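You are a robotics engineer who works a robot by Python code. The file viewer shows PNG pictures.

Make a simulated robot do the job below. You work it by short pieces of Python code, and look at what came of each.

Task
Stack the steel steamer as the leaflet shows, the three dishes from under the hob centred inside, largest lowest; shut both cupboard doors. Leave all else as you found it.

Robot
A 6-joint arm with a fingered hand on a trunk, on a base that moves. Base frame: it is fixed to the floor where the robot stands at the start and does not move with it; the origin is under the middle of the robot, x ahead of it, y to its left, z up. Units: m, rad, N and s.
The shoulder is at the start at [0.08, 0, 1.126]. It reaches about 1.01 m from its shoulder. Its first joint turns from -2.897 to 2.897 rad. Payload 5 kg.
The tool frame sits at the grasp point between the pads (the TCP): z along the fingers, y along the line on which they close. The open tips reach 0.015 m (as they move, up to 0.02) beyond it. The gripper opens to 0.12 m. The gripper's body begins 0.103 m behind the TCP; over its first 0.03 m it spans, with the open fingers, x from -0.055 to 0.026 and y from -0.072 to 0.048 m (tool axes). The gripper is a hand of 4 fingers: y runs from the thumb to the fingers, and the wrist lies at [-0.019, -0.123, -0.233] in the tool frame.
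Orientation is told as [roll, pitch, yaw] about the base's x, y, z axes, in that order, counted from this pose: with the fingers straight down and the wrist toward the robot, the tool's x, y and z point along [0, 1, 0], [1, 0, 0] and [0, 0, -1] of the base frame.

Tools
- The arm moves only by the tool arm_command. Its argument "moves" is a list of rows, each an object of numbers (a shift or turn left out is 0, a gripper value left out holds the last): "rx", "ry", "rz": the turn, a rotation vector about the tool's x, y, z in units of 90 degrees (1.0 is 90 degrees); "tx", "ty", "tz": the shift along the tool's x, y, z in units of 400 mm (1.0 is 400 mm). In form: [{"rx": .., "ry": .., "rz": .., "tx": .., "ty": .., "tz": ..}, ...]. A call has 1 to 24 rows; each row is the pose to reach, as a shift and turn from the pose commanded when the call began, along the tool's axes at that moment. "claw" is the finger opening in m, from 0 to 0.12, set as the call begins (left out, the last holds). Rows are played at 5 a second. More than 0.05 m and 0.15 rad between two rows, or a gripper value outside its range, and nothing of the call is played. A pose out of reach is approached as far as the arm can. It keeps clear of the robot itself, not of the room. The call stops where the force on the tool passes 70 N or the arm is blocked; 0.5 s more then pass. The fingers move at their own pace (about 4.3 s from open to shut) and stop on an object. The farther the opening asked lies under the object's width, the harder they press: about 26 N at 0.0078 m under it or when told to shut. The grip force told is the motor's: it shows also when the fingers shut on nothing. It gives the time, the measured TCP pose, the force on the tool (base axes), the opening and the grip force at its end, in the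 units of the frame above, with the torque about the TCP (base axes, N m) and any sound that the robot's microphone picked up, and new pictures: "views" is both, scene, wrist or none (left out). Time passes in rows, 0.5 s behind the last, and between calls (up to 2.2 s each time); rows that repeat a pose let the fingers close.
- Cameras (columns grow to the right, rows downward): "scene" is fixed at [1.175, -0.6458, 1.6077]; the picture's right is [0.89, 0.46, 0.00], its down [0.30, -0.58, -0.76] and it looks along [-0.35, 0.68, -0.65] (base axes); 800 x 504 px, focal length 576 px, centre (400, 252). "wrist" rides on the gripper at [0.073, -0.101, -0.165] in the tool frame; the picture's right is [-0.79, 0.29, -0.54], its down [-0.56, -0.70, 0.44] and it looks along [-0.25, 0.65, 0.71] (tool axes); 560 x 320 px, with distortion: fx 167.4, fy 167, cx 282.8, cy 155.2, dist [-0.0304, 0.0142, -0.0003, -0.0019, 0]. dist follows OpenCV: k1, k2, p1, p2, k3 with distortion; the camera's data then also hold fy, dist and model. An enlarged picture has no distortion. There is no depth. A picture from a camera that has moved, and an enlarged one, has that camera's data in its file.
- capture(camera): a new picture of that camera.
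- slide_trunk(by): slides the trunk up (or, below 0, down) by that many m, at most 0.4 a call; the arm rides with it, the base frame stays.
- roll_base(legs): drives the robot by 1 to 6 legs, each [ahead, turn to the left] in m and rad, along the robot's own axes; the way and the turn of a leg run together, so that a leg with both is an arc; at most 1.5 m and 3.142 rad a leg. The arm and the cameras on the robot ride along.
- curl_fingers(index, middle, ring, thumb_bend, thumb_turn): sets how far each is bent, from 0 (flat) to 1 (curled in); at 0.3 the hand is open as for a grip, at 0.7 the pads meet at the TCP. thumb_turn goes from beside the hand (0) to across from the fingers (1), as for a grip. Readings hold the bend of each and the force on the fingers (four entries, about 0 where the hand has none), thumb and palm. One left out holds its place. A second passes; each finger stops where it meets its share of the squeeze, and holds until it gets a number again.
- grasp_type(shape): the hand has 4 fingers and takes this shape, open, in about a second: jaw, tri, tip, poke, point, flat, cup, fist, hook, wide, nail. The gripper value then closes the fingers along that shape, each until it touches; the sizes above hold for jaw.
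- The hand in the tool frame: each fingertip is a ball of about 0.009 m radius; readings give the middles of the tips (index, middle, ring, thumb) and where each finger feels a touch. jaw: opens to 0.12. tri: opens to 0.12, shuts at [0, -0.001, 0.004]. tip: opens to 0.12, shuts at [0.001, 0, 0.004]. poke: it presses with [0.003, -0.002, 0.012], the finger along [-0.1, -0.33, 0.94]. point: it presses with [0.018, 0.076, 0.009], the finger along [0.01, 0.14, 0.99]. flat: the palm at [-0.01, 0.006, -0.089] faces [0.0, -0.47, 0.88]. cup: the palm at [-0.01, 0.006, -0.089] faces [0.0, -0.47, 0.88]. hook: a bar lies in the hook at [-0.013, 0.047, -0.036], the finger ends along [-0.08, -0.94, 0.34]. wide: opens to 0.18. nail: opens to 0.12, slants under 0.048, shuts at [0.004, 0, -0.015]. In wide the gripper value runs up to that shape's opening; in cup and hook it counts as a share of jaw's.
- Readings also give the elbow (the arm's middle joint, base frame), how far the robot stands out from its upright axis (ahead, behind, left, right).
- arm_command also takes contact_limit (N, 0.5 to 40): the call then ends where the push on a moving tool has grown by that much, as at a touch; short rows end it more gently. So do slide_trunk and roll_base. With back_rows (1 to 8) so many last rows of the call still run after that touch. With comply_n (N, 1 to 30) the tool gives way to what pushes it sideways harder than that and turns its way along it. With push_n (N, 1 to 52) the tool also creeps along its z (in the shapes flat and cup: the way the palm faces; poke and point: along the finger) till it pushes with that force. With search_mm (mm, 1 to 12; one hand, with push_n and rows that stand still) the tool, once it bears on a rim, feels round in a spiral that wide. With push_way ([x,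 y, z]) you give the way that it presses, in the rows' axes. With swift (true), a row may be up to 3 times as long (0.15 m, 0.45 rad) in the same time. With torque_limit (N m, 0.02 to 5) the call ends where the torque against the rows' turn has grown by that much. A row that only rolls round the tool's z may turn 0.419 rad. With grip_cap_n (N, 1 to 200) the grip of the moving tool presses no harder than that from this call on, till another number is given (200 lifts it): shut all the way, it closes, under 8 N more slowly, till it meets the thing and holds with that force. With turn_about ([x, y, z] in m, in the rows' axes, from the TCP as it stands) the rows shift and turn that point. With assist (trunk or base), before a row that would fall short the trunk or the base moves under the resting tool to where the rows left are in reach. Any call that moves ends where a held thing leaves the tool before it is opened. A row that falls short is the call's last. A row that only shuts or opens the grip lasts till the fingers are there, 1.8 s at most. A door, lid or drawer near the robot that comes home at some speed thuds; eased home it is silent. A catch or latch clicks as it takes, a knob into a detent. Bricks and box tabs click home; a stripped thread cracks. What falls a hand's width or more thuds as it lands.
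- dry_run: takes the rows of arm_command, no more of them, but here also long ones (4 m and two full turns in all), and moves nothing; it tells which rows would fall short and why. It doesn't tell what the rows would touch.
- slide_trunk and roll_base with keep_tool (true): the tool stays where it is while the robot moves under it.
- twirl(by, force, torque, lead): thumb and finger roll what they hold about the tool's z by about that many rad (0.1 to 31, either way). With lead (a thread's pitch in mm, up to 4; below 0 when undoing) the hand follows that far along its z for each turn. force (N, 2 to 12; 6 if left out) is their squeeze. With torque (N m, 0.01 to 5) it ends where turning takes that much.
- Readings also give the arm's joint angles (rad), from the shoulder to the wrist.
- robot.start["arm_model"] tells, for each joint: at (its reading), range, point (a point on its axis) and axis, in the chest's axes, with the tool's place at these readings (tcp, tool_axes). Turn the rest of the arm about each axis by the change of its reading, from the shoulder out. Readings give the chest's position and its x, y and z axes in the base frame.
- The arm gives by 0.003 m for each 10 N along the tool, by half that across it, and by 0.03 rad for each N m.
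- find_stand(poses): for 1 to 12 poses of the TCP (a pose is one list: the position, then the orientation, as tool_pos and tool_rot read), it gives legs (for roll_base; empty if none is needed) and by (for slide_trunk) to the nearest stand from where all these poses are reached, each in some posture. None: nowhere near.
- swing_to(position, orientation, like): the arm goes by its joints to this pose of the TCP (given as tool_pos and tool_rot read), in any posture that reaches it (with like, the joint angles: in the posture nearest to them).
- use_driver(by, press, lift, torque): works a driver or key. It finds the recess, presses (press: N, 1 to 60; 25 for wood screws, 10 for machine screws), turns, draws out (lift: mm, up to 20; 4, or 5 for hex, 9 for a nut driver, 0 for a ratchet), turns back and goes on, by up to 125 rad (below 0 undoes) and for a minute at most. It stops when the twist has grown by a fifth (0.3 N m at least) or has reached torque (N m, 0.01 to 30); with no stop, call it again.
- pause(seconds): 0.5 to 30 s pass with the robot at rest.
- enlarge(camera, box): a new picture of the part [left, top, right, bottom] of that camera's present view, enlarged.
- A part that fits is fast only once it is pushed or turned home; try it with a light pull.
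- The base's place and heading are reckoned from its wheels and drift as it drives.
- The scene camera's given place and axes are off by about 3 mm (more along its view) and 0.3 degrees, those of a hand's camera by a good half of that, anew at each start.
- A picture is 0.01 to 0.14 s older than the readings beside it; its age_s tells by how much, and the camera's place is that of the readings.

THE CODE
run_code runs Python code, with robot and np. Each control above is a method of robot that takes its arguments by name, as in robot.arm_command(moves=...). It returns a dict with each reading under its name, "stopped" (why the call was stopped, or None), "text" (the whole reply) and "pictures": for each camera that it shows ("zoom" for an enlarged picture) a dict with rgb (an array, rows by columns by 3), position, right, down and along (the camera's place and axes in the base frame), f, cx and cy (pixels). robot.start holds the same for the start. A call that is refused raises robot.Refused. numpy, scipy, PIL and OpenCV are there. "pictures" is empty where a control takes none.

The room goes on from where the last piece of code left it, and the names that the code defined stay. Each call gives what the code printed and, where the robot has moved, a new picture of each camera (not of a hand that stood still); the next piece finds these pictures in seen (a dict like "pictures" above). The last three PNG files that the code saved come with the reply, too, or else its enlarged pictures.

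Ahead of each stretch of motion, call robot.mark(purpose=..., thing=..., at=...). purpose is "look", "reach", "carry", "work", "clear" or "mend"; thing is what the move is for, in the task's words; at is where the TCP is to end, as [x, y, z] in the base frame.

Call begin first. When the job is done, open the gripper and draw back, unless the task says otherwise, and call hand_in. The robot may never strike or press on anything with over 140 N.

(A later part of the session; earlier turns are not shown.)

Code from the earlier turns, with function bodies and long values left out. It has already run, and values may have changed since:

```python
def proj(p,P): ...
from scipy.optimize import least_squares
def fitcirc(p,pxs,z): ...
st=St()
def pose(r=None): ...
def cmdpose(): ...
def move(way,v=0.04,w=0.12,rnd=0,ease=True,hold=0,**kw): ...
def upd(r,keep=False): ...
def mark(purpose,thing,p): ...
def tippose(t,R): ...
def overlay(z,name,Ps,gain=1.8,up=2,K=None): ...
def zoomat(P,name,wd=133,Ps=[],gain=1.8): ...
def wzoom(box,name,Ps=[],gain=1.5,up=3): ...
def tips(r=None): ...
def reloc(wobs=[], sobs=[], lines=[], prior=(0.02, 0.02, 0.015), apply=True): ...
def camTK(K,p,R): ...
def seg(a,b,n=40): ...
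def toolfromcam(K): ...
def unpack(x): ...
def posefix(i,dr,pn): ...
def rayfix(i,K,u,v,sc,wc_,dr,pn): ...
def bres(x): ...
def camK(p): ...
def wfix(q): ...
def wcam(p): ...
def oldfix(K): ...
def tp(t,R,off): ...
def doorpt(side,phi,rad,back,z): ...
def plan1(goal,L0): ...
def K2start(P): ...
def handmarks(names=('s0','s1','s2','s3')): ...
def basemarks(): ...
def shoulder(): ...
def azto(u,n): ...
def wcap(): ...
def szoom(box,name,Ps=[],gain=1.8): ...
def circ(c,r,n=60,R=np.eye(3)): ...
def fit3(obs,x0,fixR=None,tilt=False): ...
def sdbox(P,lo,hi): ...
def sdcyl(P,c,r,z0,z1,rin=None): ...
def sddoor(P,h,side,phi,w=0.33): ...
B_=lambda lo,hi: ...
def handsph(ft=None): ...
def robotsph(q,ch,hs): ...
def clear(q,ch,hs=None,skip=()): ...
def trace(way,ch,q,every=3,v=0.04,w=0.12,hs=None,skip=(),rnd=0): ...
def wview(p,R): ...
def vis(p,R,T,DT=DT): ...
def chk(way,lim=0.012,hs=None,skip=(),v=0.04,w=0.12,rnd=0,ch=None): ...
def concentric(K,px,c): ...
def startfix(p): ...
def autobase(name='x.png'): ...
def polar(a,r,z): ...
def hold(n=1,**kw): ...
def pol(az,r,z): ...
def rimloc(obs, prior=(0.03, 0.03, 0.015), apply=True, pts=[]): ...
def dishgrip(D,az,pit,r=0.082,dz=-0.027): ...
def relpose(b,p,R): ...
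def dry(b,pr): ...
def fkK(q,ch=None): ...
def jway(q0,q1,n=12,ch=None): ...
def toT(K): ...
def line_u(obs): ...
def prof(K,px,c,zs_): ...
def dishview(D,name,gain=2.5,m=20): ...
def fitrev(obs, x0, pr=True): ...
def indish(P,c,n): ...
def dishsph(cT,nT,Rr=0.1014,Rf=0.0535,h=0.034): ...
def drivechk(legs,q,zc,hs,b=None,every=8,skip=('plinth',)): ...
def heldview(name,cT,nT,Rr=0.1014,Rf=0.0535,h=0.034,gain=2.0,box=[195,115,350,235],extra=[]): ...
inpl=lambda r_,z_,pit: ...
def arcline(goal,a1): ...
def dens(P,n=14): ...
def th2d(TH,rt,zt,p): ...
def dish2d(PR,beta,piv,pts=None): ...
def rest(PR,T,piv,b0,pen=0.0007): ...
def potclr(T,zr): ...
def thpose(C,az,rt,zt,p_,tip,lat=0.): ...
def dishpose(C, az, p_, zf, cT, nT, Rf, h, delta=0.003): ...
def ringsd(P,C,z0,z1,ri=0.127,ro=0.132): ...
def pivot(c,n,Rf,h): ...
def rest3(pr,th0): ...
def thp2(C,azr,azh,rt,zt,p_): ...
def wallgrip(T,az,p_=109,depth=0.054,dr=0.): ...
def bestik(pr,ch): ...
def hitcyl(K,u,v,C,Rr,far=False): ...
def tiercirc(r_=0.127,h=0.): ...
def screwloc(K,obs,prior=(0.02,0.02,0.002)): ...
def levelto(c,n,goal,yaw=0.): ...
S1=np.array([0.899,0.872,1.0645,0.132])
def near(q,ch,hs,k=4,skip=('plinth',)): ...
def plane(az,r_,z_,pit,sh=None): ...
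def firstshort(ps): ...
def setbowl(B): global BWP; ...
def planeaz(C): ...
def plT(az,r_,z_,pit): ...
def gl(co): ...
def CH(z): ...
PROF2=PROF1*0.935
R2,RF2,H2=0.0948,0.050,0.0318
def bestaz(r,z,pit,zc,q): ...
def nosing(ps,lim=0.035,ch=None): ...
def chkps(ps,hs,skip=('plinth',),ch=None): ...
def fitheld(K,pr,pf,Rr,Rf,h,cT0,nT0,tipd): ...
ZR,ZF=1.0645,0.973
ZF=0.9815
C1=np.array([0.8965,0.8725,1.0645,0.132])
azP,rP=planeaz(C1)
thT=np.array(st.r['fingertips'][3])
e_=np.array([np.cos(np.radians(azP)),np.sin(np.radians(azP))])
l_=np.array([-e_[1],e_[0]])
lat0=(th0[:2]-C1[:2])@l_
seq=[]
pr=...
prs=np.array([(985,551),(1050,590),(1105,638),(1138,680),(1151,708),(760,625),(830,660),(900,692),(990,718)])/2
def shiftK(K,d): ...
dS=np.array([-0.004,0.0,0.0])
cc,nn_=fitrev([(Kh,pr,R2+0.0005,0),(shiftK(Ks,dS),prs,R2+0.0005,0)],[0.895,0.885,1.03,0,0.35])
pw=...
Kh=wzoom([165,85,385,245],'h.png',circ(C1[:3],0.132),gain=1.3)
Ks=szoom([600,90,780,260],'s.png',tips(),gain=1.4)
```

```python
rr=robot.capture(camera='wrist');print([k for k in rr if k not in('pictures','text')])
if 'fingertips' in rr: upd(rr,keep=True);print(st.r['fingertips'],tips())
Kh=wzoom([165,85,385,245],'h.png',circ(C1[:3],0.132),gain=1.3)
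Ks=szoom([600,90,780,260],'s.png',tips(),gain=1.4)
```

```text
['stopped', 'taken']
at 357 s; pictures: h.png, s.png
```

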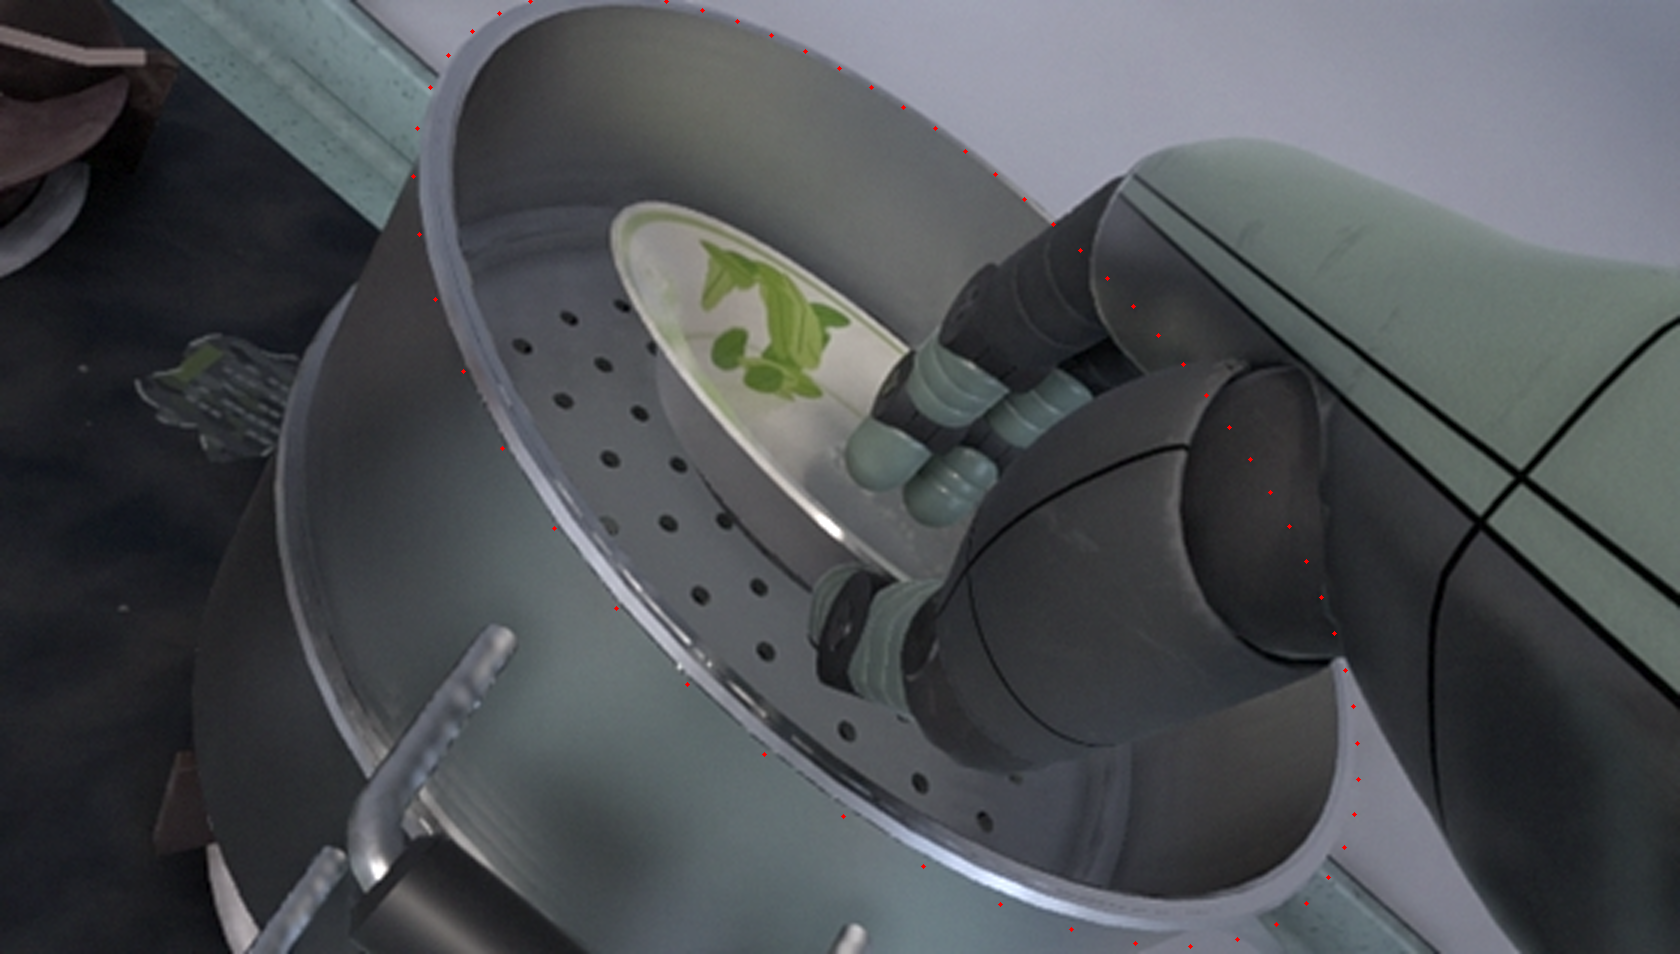

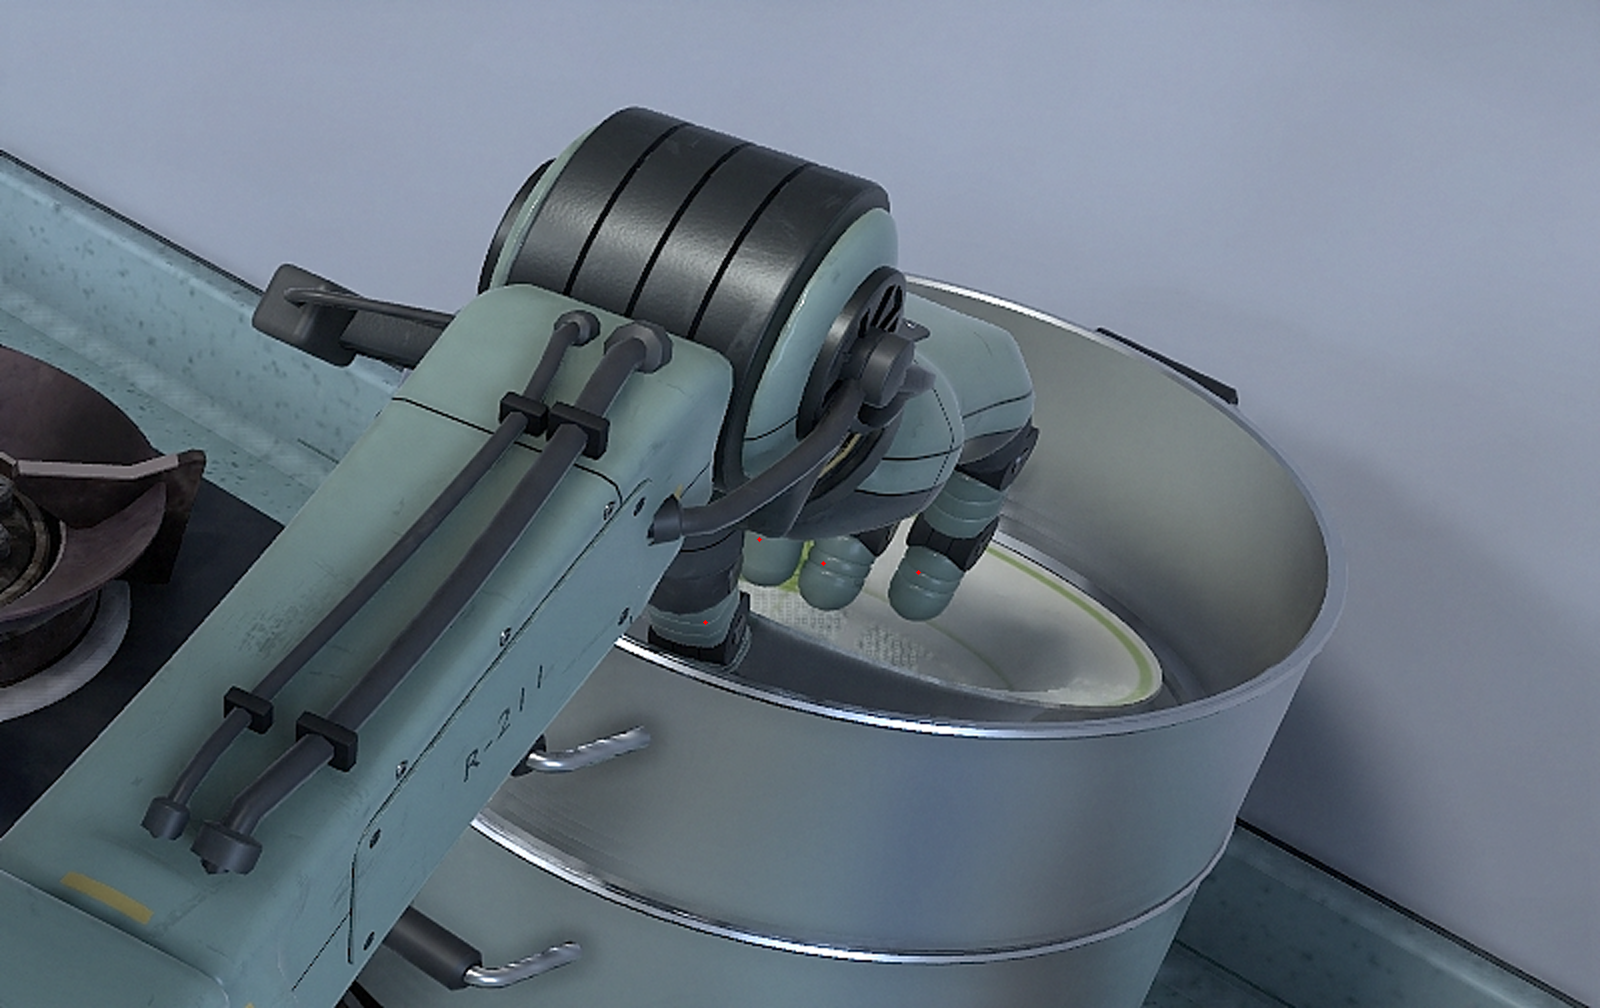

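```python
def fitfloor(K,px,Rr,Rf,h,zf,x0):
    t=np.linspace(0,2*np.pi,361)
    def unp(x):
        n=np.array([x[2],x[3],1.]);n/=np.linalg.norm(n);s=np.hypot(*n[:2]);return np.r_[x[:2],zf+h*n[2]+Rf*s],n
    def res(x):
        c,n=unp(x);a=np.cross(n,[0,1,0]);a/=np.linalg.norm(a);b=np.cross(n,a);U=proj(K,c+Rr*(np.outer(np.cos(t),a)+np.outer(np.sin(t),b)));sc_=np.linalg.norm(c-K['position'])/K['f'];A=U[:-1];D=U[1:]-A;e=[]
        for w in px:
            tt_=np.clip(((w-A)*D).sum(1)/(D*D).sum(1),0,1);dd=np.linalg.norm(A+tt_[:,None]*D-w,axis=1);i=dd.argmin();e.append(dd[i]*sc_*np.sign(D[i,0]*(w-A[i])[1]-D[i,1]*(w-A[i])[0])*1000)
        return np.array(e)
    s=least_squares(res,np.array(x0,float),x_scale=[.01,.01,.1,.1]);c,n=unp(s.x)
    print('c',c,'tilt',round(np.degrees(np.arccos(n[2])),1),'to',round(np.degrees(np.arctan2(n[1],n[0]))),'rms',round(float(np.sqrt(np.mean(s.fun**2))),2),'will lie at',pivot(c,n,Rf,h)[1]);return c,n
pr=np.array([(650,201),(618,213),(611,240),(630,300),(678,378),(740,452),(810,520),(890,581),(720,220),(790,260),(860,310),(910,350)])/3
prs=np.array([(995,534),(1060,570),(1120,618),(1153,658),(1163,688),(1140,705),(1090,707),(1000,697),(900,673),(820,644),(755,615)])/2
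cc,nn_=fitfloor(Kh,pr,R2+0.0005,RF2,H2,0.980,[0.895,0.885,0,0.35]);print(indish(tips(),cc,nn_))
c2,n2=fitfloor(Ks,prs,R2+0.0005,RF2,H2,0.981,[0.895,0.885,0,0.35])
pw=np.array([(480,28),(437,88),(418,175),(440,300),(507,447),(620,607),(765,748),(925,860),(1070,917),(1190,929),(1275,905),(1330,845),(1350,745),(1023,200),(905,106),(772,33)])/3
fitrev([(Kh,pw,0.132,0)],[0.899,0.872,1.0645,0,0]);
```

```text
c [0.8955 0.8937 1.0243] tilt 16.0 to 93 rms 0.45 will lie at [0.896  0.8831 0.98  ]
[[ 0.0445  0.0055]
 [ 0.0382  0.0058]
 [ 0.0486  0.0148]
 [ 0.0849 -0.0107]]
c [0.8958 0.8919 1.0257] tilt 16.5 to 88 rms 0.62 will lie at [0.8954 0.8808 0.981 ]
centre [0.8958 0.8754 1.0631] tilt 0.4 toward -85 rms mm 0.34 sd [0.0002 0.0002 0.0002 0.0024 0.0023]
at 357 s; pictures: none, as the robot has not moved
```

```python
TH79=np.array([[0.0047,-0.0009,0.0095],[-0.0105,-0.0225,0.0105],[-0.030,-0.059,0.012],[-0.042,-0.1,0.018]])
thT=np.array(st.r['fingertips'][3]);t_=tips()[3];rt0=-(t_[:2]-C1[:2])@e_;lat0=(t_[:2]-C1[:2])@l_;print(rt0,t_[2],lat0)
piv=(-RF2-0.010,ZF);be=20
low=[(rt0,t_[2],75),(0.070,1.024,82),(0.074,1.012,88),(0.078,1.002,93),(0.083,1.000,96),(0.090,1.002,100),(0.0955,1.008,103),(0.0965,1.015,103),(0.093,1.024,100),(0.083,1.029,93)]
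for rt,zt,p_ in low:
    T_=th2d(TH79,rt,zt,p_);r_=rest(PROF2,T_,piv,be);be=r_[0];s_,c_=np.sin(np.radians(p_)),np.cos(np.radians(p_))
    print(rt,zt,p_,r_,potclr(T_,ZR),'fingertip r,h',round(rt-(0.105*s_-0.012*c_),3),round(zt+0.105*c_+0.012*s_-ZF-H2,3))
```

```text
0.0630720476657863 1.0373828793910442 0.006224781959374017
0.0630720476657863 1.0373828793910442 75 (np.float64(17.25), np.float64(0.0948), np.int64(12), 44) 0.0131 fingertip r,h -0.035 0.063
0.07 1.024 82 (np.float64(12.25), np.float64(0.0948), np.int64(13), 49) 0.007 fingertip r,h -0.032 0.037
0.074 1.012 88 (np.float64(8.5), np.float64(0.0948), np.int64(15), 52) 0.0046 fingertip r,h -0.031 0.014
0.078 1.002 93 (np.float64(5.25), np.float64(0.0948), np.int64(17), 62) 0.0032 fingertip r,h -0.027 -0.005
0.083 1.0 96 (np.float64(2.75), np.float64(0.0948), np.int64(13), 62) 0.0018 fingertip r,h -0.023 -0.012
0.09 1.002 100 (0.0, None, None, None) 0.0007 fingertip r,h -0.015 -0.018
0.0955 1.008 103 (0.0, None, None, None) 0.0006 fingertip r,h -0.01 -0.017
0.0965 1.015 103 (0.0, None, None, None) 0.0018 fingertip r,h -0.009 -0.01
0.093 1.024 100 (0.0, None, None, None) 0.0052 fingertip r,h -0.012 0.004
0.083 1.029 93 (np.float64(3.0), np.float64(0.0948), np.int64(0), 179) 0.0101 fingertip r,h -0.022 0.022
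at 357 s; pictures: none, as the robot has not moved
```

```python
upd(robot.curl_fingers(index=.03,middle=.03,ring=.03,thumb_bend=.78),keep=True)
print(st.r['fingertips'],tips())
thT=np.array(st.r['fingertips'][3])
move([thpose(C1,azP,rt,zt,p_,thT,0.004) for rt,zt,p_ in [(0.070,1.024,82),(0.074,1.012,88.5),(0.078,1.002,93.5)]],v=0.006,w=0.05)
print(st.r['fingertips'],tips())
Kh=wzoom([165,45,405,225],'h.png',circ(C1[:3],0.132),gain=1.3)
```

```text
t 358.5 stop None TCP [0.9086 0.8061 1.0354] z [-0.0524  0.2537 -0.9659] y [-0.1991  0.9451  0.259 ]
 F [-0.1 -1.  -1.1] T [ 0.04 -0.    0.01] gap 0.074 grip 0.1 ff [0.1, 0.0, 0.1, 0.1, 1.0, 0.0] bend [0.16, 0.1, 0.07, 0.8, 0.98]
 q [-1.765, 0.326, 0.0, 1.573, -0.009, -0.991, 0.01] chest z 1.5299 base [0.9941 0.1402 0.0194]
  | mean force: [-0.25, -0.5, -0.45]
  | touch: [-, -, -, [0.0049, 0.0087, -0.0091]]
[[0.0123, 0.0913, -0.0065], [-0.0127, 0.1094, -0.0108], [-0.0416, 0.1079, -0.0211], [0.0043, 0.0028, -0.0011]] [[0.8787 0.8882 1.0653]
 [0.8998 0.9094 1.0742]
 [0.9289 0.9113 1.0838]
 [0.9039 0.8076 1.0372]]
t 360.6 stop None TCP [0.9133 0.7938 1.0041] z [ 0.0094 -0.0593 -0.9982] y [-0.2058  0.9768 -0.06  ]
 F [-0.7 -0.8 -0.7] T [-0.02 -0.05  0.01] gap 0.0782 grip 0.5 ff [0.0, 0.0, 0.0, 0.1, 0.9, 0.1] bend [0.13, 0.03, 0.03, 0.83, 0.85]
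 q [-1.759, 0.476, 0.0, 1.377, 0.0, -1.267, 0.003] chest z 1.5299 base [0.9941 0.1402 0.0194]
  | touch: [-, -, -, [0.0066, 0.0061, -0.0128]]
  | joints allow a turn about the tool's z of: [1.571, -1.396]
[[0.0133, 0.0951, -0.0102], [-0.0141, 0.122, -0.0177], [-0.0407, 0.1141, -0.0238], [0.0043, 0.0028, -0.0011]] [[0.8806 0.8845 1.0086]
 [0.9018 0.9169 1.0144]
 [0.9294 0.915  1.0209]
 [0.9085 0.7957 1.005 ]]
at 361 s; pictures: scene, wrist, h.png
```

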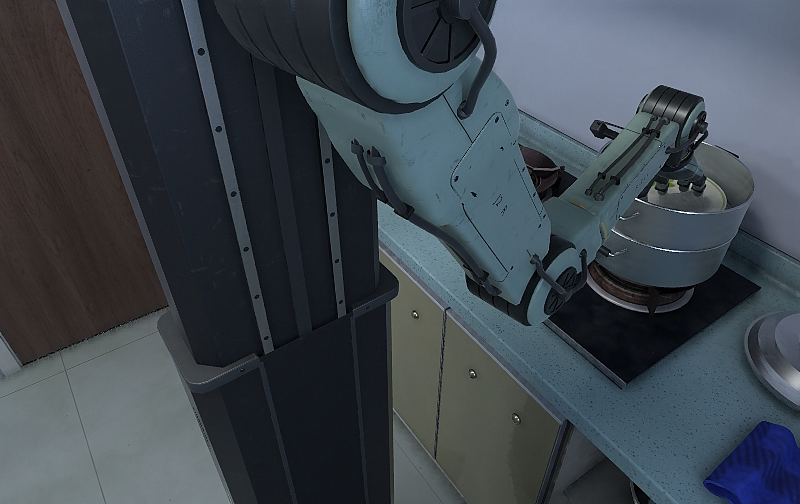

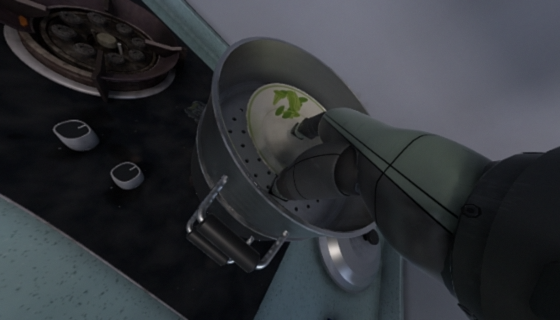

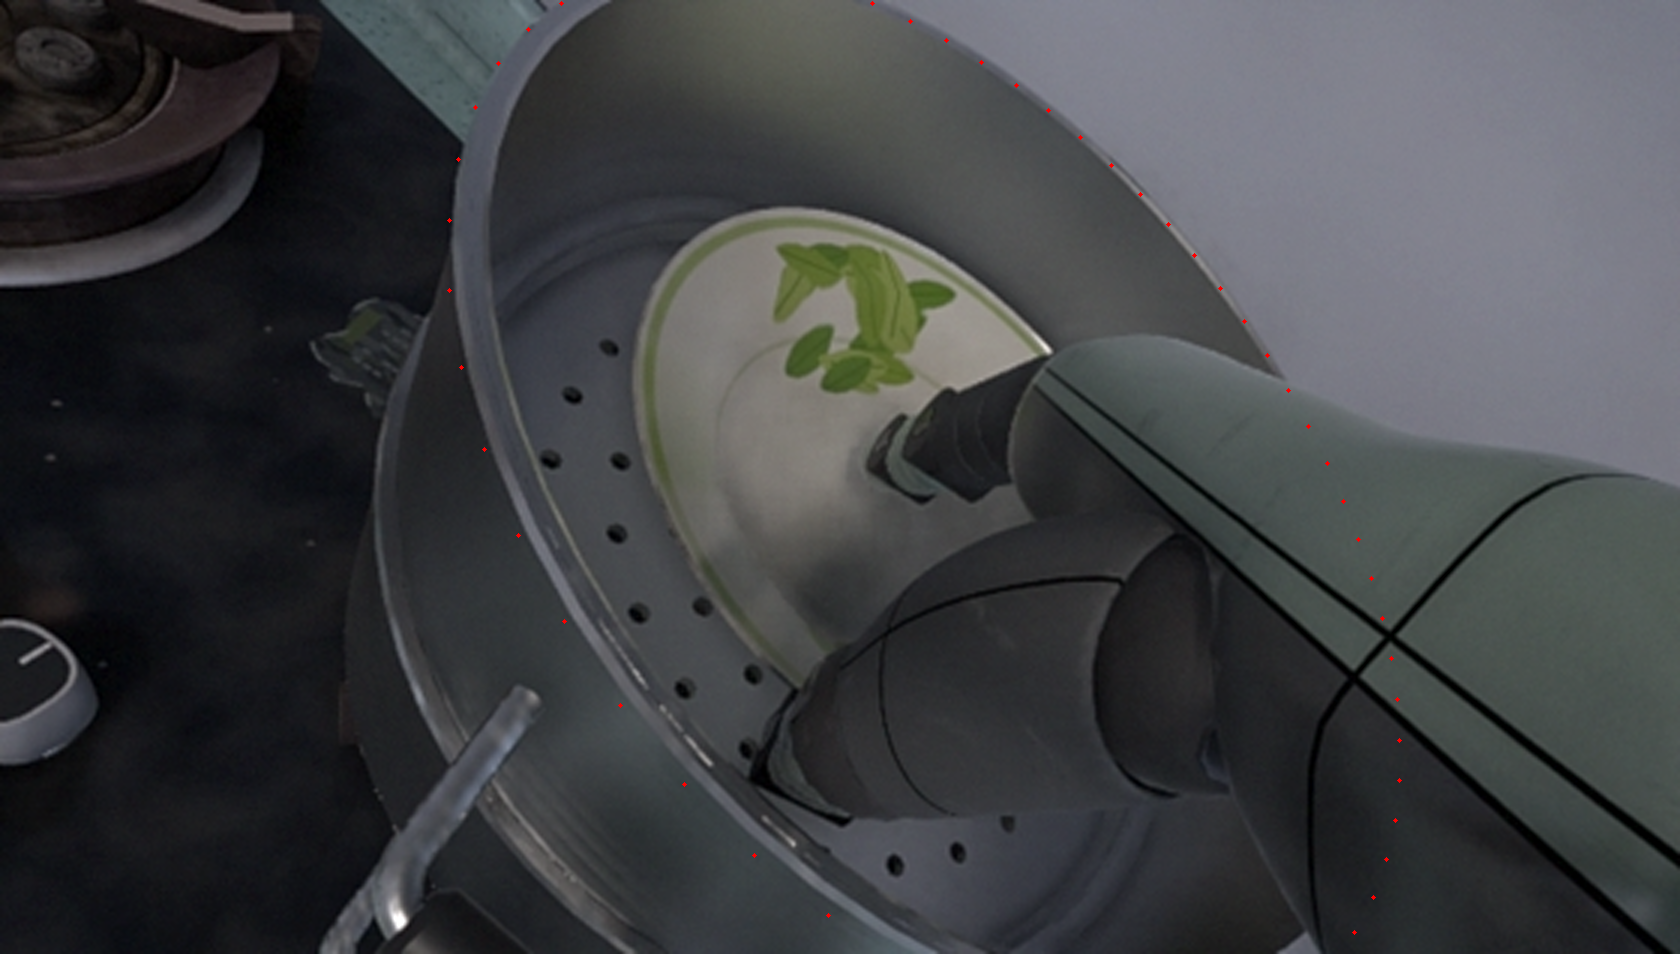

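```python
pr=np.array([(790,206),(720,221),(665,272),(634,360),(642,460),(680,548),(735,630),(790,686),(870,222),(940,256),(1000,303),(1048,348)])/3
cc,nn_=fitfloor(Kh,pr,R2+0.0005,RF2,H2,0.980,[0.895,0.885,0,0.1]);print(indish(tips(),cc,nn_))
P_,R_=pose();print(indish(P_+R_@[0.0066,0.0061,-0.0128],cc,nn_))
pw=np.array([(560,5),(500,66),(463,160),(455,290),(493,448),(575,615),(700,772),(845,900),(945,39),(1050,110),(1142,190),(1222,286),(1270,354)])/3
fitrev([(Kh,pw,0.132,0)],[0.899,0.872,1.0645,0,0]);
Ks=szoom([600,100,780,270],'s.png',np.r_[tips(),circ(S1[:3],0.132)],gain=1.4)
print(st.r['text'])
```

```text
c [0.8947 0.8945 1.0124] tilt 0.7 to 98 rms 0.48 will lie at [0.8947 0.8941 0.98  ]
[[ 0.0172 -0.0039]
 [ 0.0235  0.0022]
 [ 0.0403  0.0087]
 [ 0.0997 -0.0086]]
[[0.096  0.0029]]
centre [0.8944 0.8764 1.0633] tilt 0.7 toward -156 rms mm 0.23 sd [0.0005 0.0008 0.0009 0.0043 0.0049]
clock: 360.6
tool_pos: [1.2277, 0.211, 1.0041]
tool_rot: [0.003, 0.06, 1.229]
contact_force: [-1.0, -0.3, -0.7]
torque: [-0.04, -0.03, 0.01]
finger_gap: 0.0782
gripper_force: 0.5
shape: fingers
bend: [0.13, 0.03, 0.03, 0.83, 0.85]
finger forces: [0.0, 0.0, 0.0, 0.1, 0.9, 0.1]
fingertips: [[0.0133, 0.0951, -0.0102], [-0.0141, 0.122, -0.0177], [-0.0407, 0.1141, -0.0238], [0.0043, 0.0028, -0.0011]]
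touch: [-, -, -, [0.0066, 0.0061, -0.0128]]
joint angles: [-1.759, 0.476, 0.0, 1.377, 0.0, -1.267, 0.003]
elbow: [1.0991, -0.217, 1.1868]
joints allow a turn about the tool's z of: [1.571, -1.396]
trunk travel left (down, up): [-0.809, 0.031]
robot x, y, heading: [0.9553, -0.3885, -0.53]
stands out: [0.296, 0.296, 0.789, 0.338]
chest position: [0.956, -0.3854, 1.5299]
chest axes: [[0.8645, -0.5026, 0.0], [0.5026, 0.8645, -0.0001], [0.0001, 0.0001, 1.0]]
at 361 s; pictures: s.png
```

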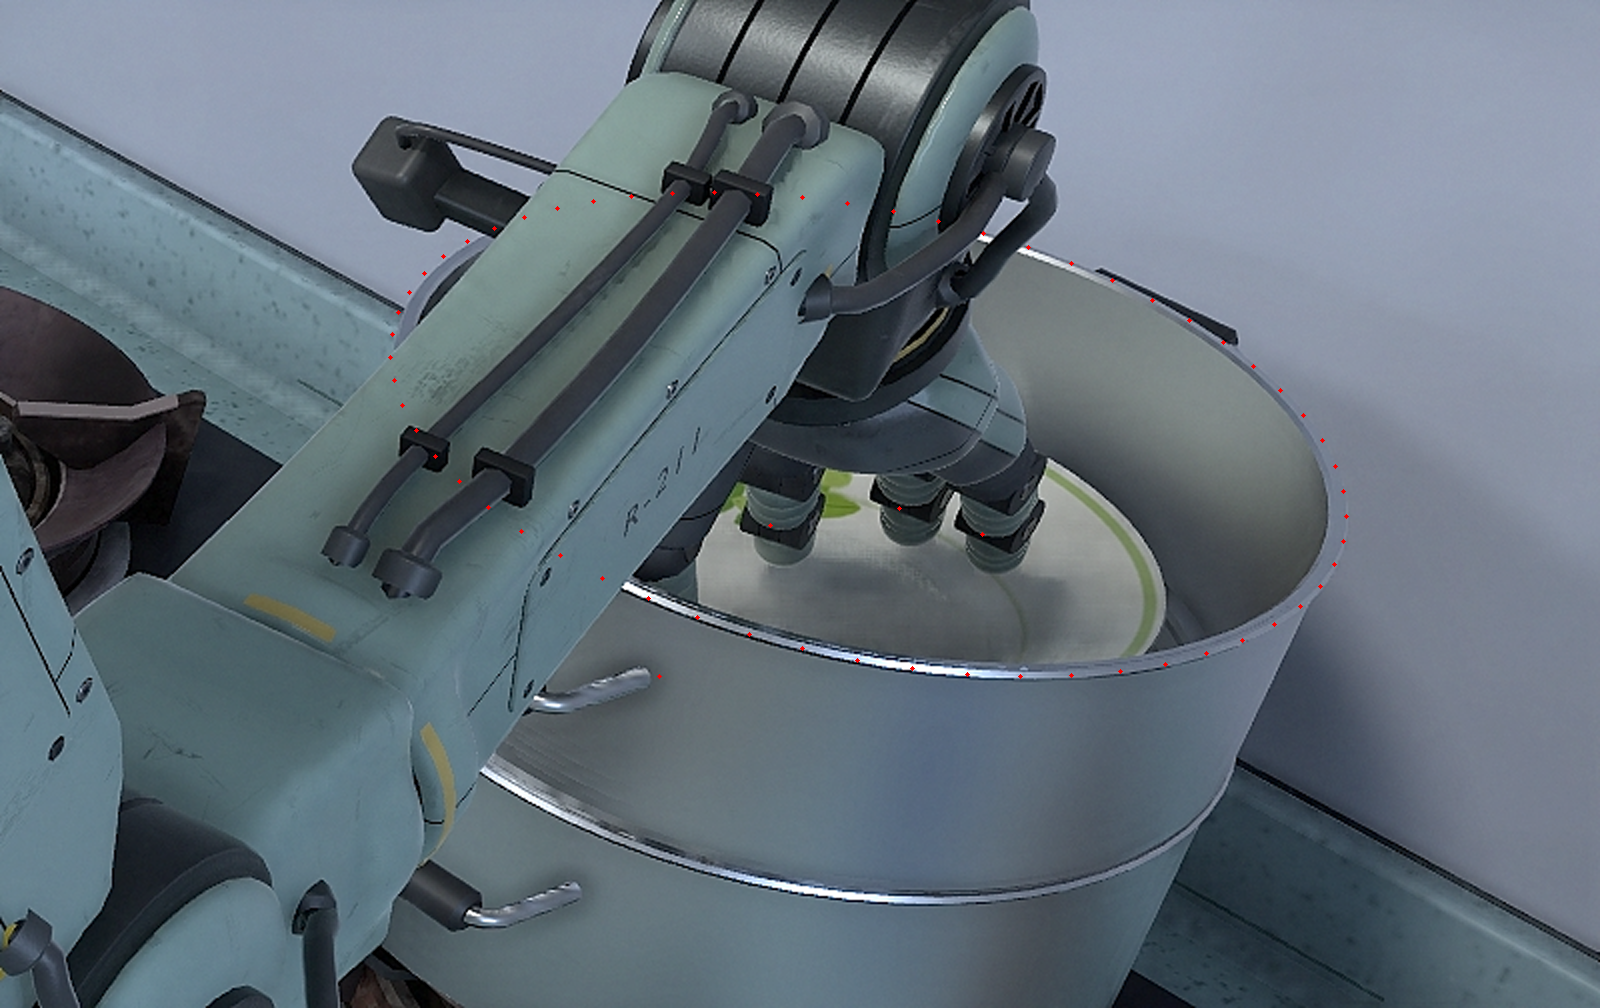

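```python
Cd=np.array([0.8947,0.8941]);Ct=np.array([0.895,0.876]);dv=Ct-Cd;print(dv@e_,dv@l_)
hop=[thpose(Cd,azP,rt,zt,p_,thT,lt) for rt,zt,p_,lt in [(0.1065,1.011,97,0.007),(0.1075,1.018,97,0.007),(0.102,1.028,94,0.007),(0.085,1.030,90,0.007),(0.064,1.021,90,0.008),(0.054,1.004,90,0.008)]]
pull=[thpose(Cd,azP,0.059-dv@e_+0.001,1.004,90,thT,0.008+dv@l_)]
mark('work','medium dish',pull[0][0])
move(hop,v=0.009,w=0.05)
move(pull,v=0.005)
print(st.r['fingertips'],tips())
Kh=wzoom([165,40,415,240],'h.png',np.r_[circ([*Ct,1.0635],0.132),circ([*Ct,1.012],R2)],gain=1.3)
```

```text
-0.017755891031484478 0.003525384188716071
t 363.6 stop None TCP [0.9031 0.8376 1.0045] z [-0.0025 -0.0026 -1.    ] y [-0.2071  0.9783 -0.002 ]
 F [ 0.2 -0.6 -0.3] T [ 0.02 -0.01 -0.01] gap 0.0956 grip 0.1 ff [0.0, 0.0, 0.0, 0.0, 0.1, 0.0] bend [0.03, 0.03, 0.03, 0.83, 0.85]
 q [-1.759, 0.56, 0.0, 1.22, 0.0, -1.138, 0.005] chest z 1.5299 base [0.9941 0.1402 0.0194]
  | joints allow a turn about the tool's z of: [1.396, -1.047]
t 366.0 stop None TCP [0.9044 0.8156 1.0059] z [-0.0045 -0.003  -1.    ] y [-0.2071  0.9783 -0.002 ]
 F [0.6 1.4 1.3] T [0.01 0.02 0.02] gap 0.0937 grip 0.5 ff [0.0, 0.0, 0.0, 0.0, 1.2, 0.0] bend [0.03, 0.03, 0.03, 0.84, 0.85]
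 q [-1.766, 0.499, 0.0, 1.326, -0.003, -1.182, 0.012] chest z 1.5299 base [0.9941 0.1402 0.0194]
  | touch: [-, -, -, [0.0057, -0.0057, -0.0007]]
  | joints allow a turn about the tool's z of: [1.571, -1.222]
[[0.014, 0.1112, -0.0239], [-0.0141, 0.122, -0.0177], [-0.0407, 0.1141, -0.0238], [0.0043, 0.0059, -0.002]] [[0.8678 0.9216 1.0296]
 [0.893  0.9379 1.0233]
 [0.9207 0.9357 1.0293]
 [0.899  0.8205 1.0079]]
at 366 s; pictures: scene, wrist, h.png
```

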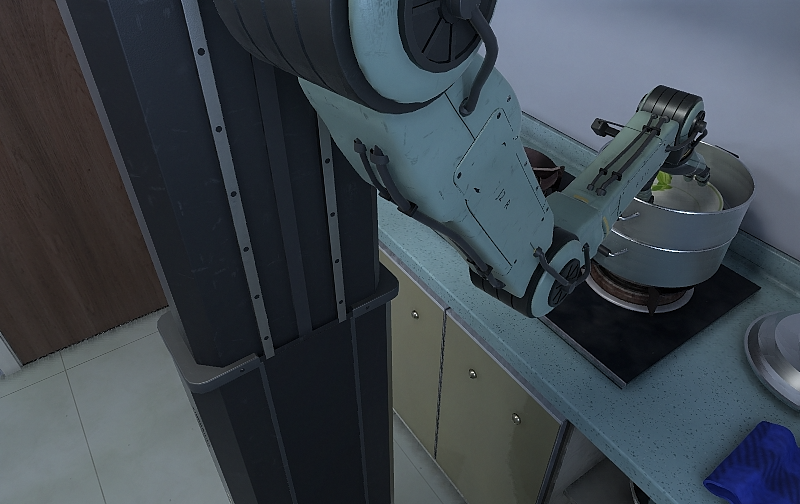

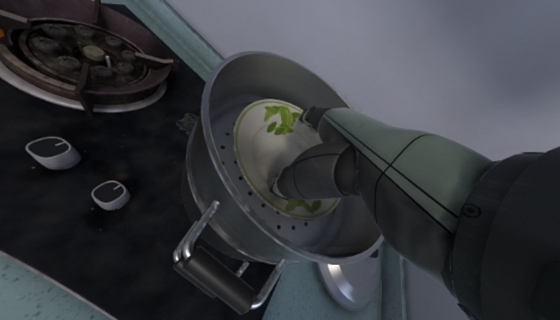

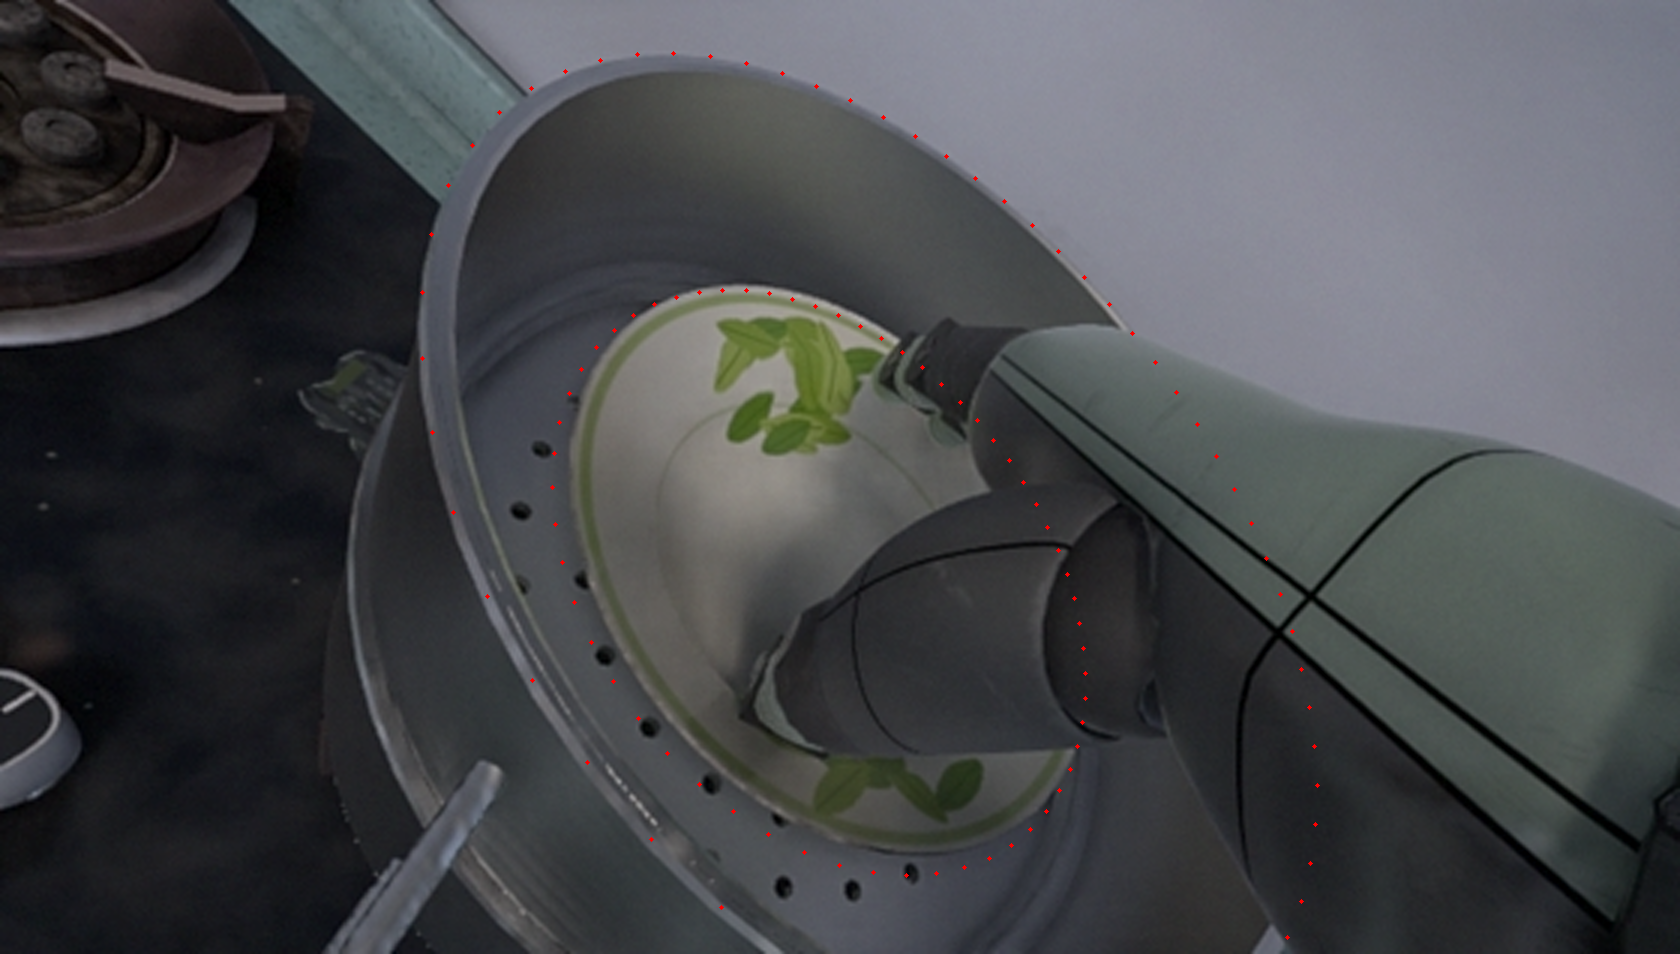

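```python
pr=np.array([(740,283),(670,300),(610,352),(574,430),(574,530),(605,630),(660,720),(740,792),(830,838),(920,853),(1000,838),(1060,785),(820,299),(890,338)])/3
cc,nn_=fitrev([(Kh,pr,R2+0.0005,0)],[0.895,0.88,1.012,0,0.01])
for z in (1.008,1.010,1.012,1.014): print(z,fitcirc(Kh,pr,z))
pw=np.array([(673,54),(565,73),(473,150),(421,292),(430,433),(487,597),(588,760),(722,905),(817,86),(946,156),(1058,250)])/3
fitrev([(Kh,pw,0.132,0)],[0.899,0.872,1.0645,0,0]);
ho=np.array([(541,449),(520,511),(521,585),(783,887),(852,890),(910,874)])/3
print(fitcirc(Kh,ho,0.980))
Ks=szoom([600,100,780,270],'s.png',np.r_[circ([*S1[:2],1.0135],R2),circ(S1[:3],0.132)],gain=1.4)
```

```text
centre [0.8961 0.8837 1.0098] tilt 1.5 toward -112 rms mm 0.79 sd [0.0002 0.0003 0.0004 0.0061 0.0055]
1.008 (array([0.8963, 0.8856]), 0.0969, 0.001)
1.01 (array([0.8958, 0.8833]), 0.0958, 0.001)
1.012 (array([0.8953, 0.8811]), 0.0946, 0.001)
1.014 (array([0.8948, 0.8788]), 0.0934, 0.0009)
centre [0.894  0.8777 1.0616] tilt 0.6 toward -89 rms mm 0.3 sd [0.0007 0.0011 0.0017 0.0079 0.0071]
(array([0.8951, 0.8752]), 0.0937, 0.0002)
at 366 s; pictures: s.png
```

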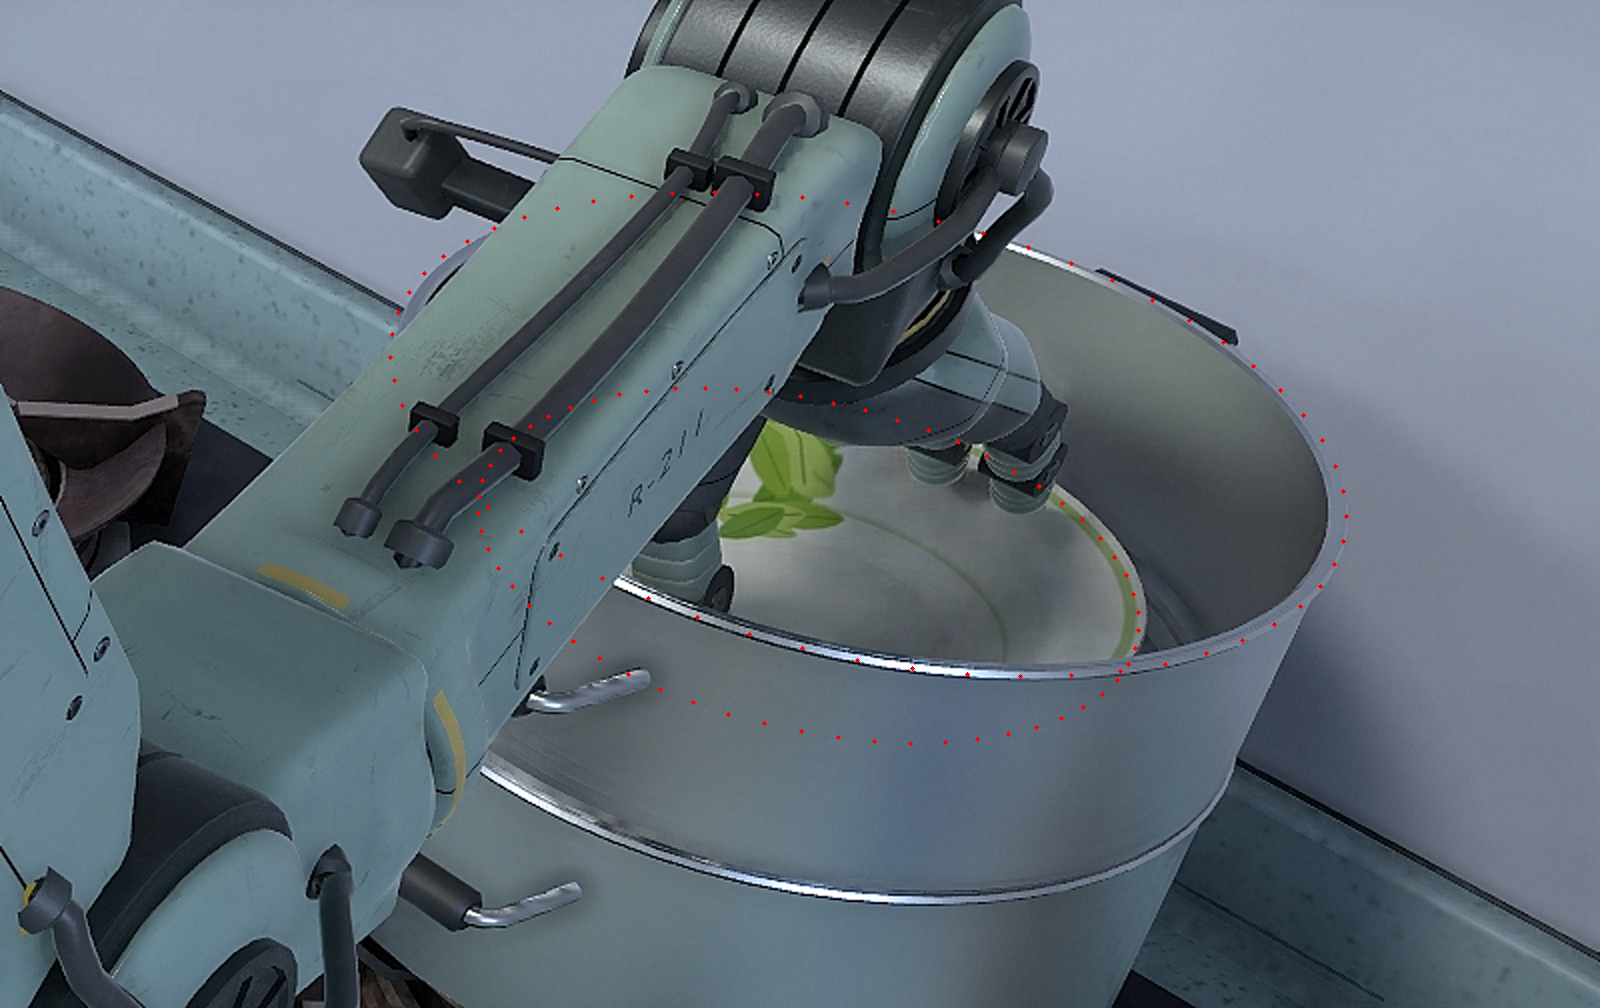

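```python
pc,Rc_=cmdpose();p2=pc+[0.0003,-0.0062,0]
move([(p2,Rc_)],v=0.003,ease=False)
up=p2+[0,0.01,0.125]
mark('clear','medium dish',up)
move([(p2+[-0.001,0.005,0.008],Rc_),(up,Rc_)],v=0.025)
Kh=wzoom([130,100,350,300],'h.png',np.r_[circ([*Ct,1.0635],0.132),circ([*Ct,1.012],R2)],gain=1.3)
Ks=szoom([600,100,780,270],'s.png',np.r_[circ([*S1[:2],1.0135],R2),circ(S1[:3],0.132)],gain=1.4)
```

```text
t 366.9 stop None TCP [0.9051 0.8088 1.0047] z [-0.0059 -0.0012 -1.    ] y [-0.2042  0.9789  0.    ]
 F [-0.8  2.   0.9] T [-0.03  0.02  0.01] gap 0.0929 grip 1.0 ff [0.0, 0.1, 0.0, 0.1, 2.0, 0.0] bend [0.03, 0.03, 0.03, 0.84, 0.85]
 q [-1.768, 0.482, 0.0, 1.356, -0.005, -1.194, 0.014] chest z 1.5299 base [0.9941 0.1402 0.0194]
  | touch: [-, -, -, [0.0052, -0.0062, -0.0024]]
  | joints allow a turn about the tool's z of: [1.571, -1.396]
t 368.7 stop None TCP [0.9054 0.8174 1.1286] z [-0.0039 -0.0008 -1.    ] y [-0.2042  0.9789  0.    ]
 F [ 0.5 -0.  -0.2] T [-0.01 -0.04  0.  ] gap 0.0957 grip 0.0 ff [0.0, 0.0, 0.0, 0.0, 0.0, 0.1] bend [0.03, 0.03, 0.03, 0.85, 0.85]
 q [-1.761, 0.599, 0.0, 1.532, -0.002, -1.487, 0.009] chest z 1.5298 base [0.9941 0.1402 0.0194]
  | joints allow a turn about the tool's z of: [1.92, -1.571]
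at 369 s; pictures: scene, wrist, h.png, s.png
```

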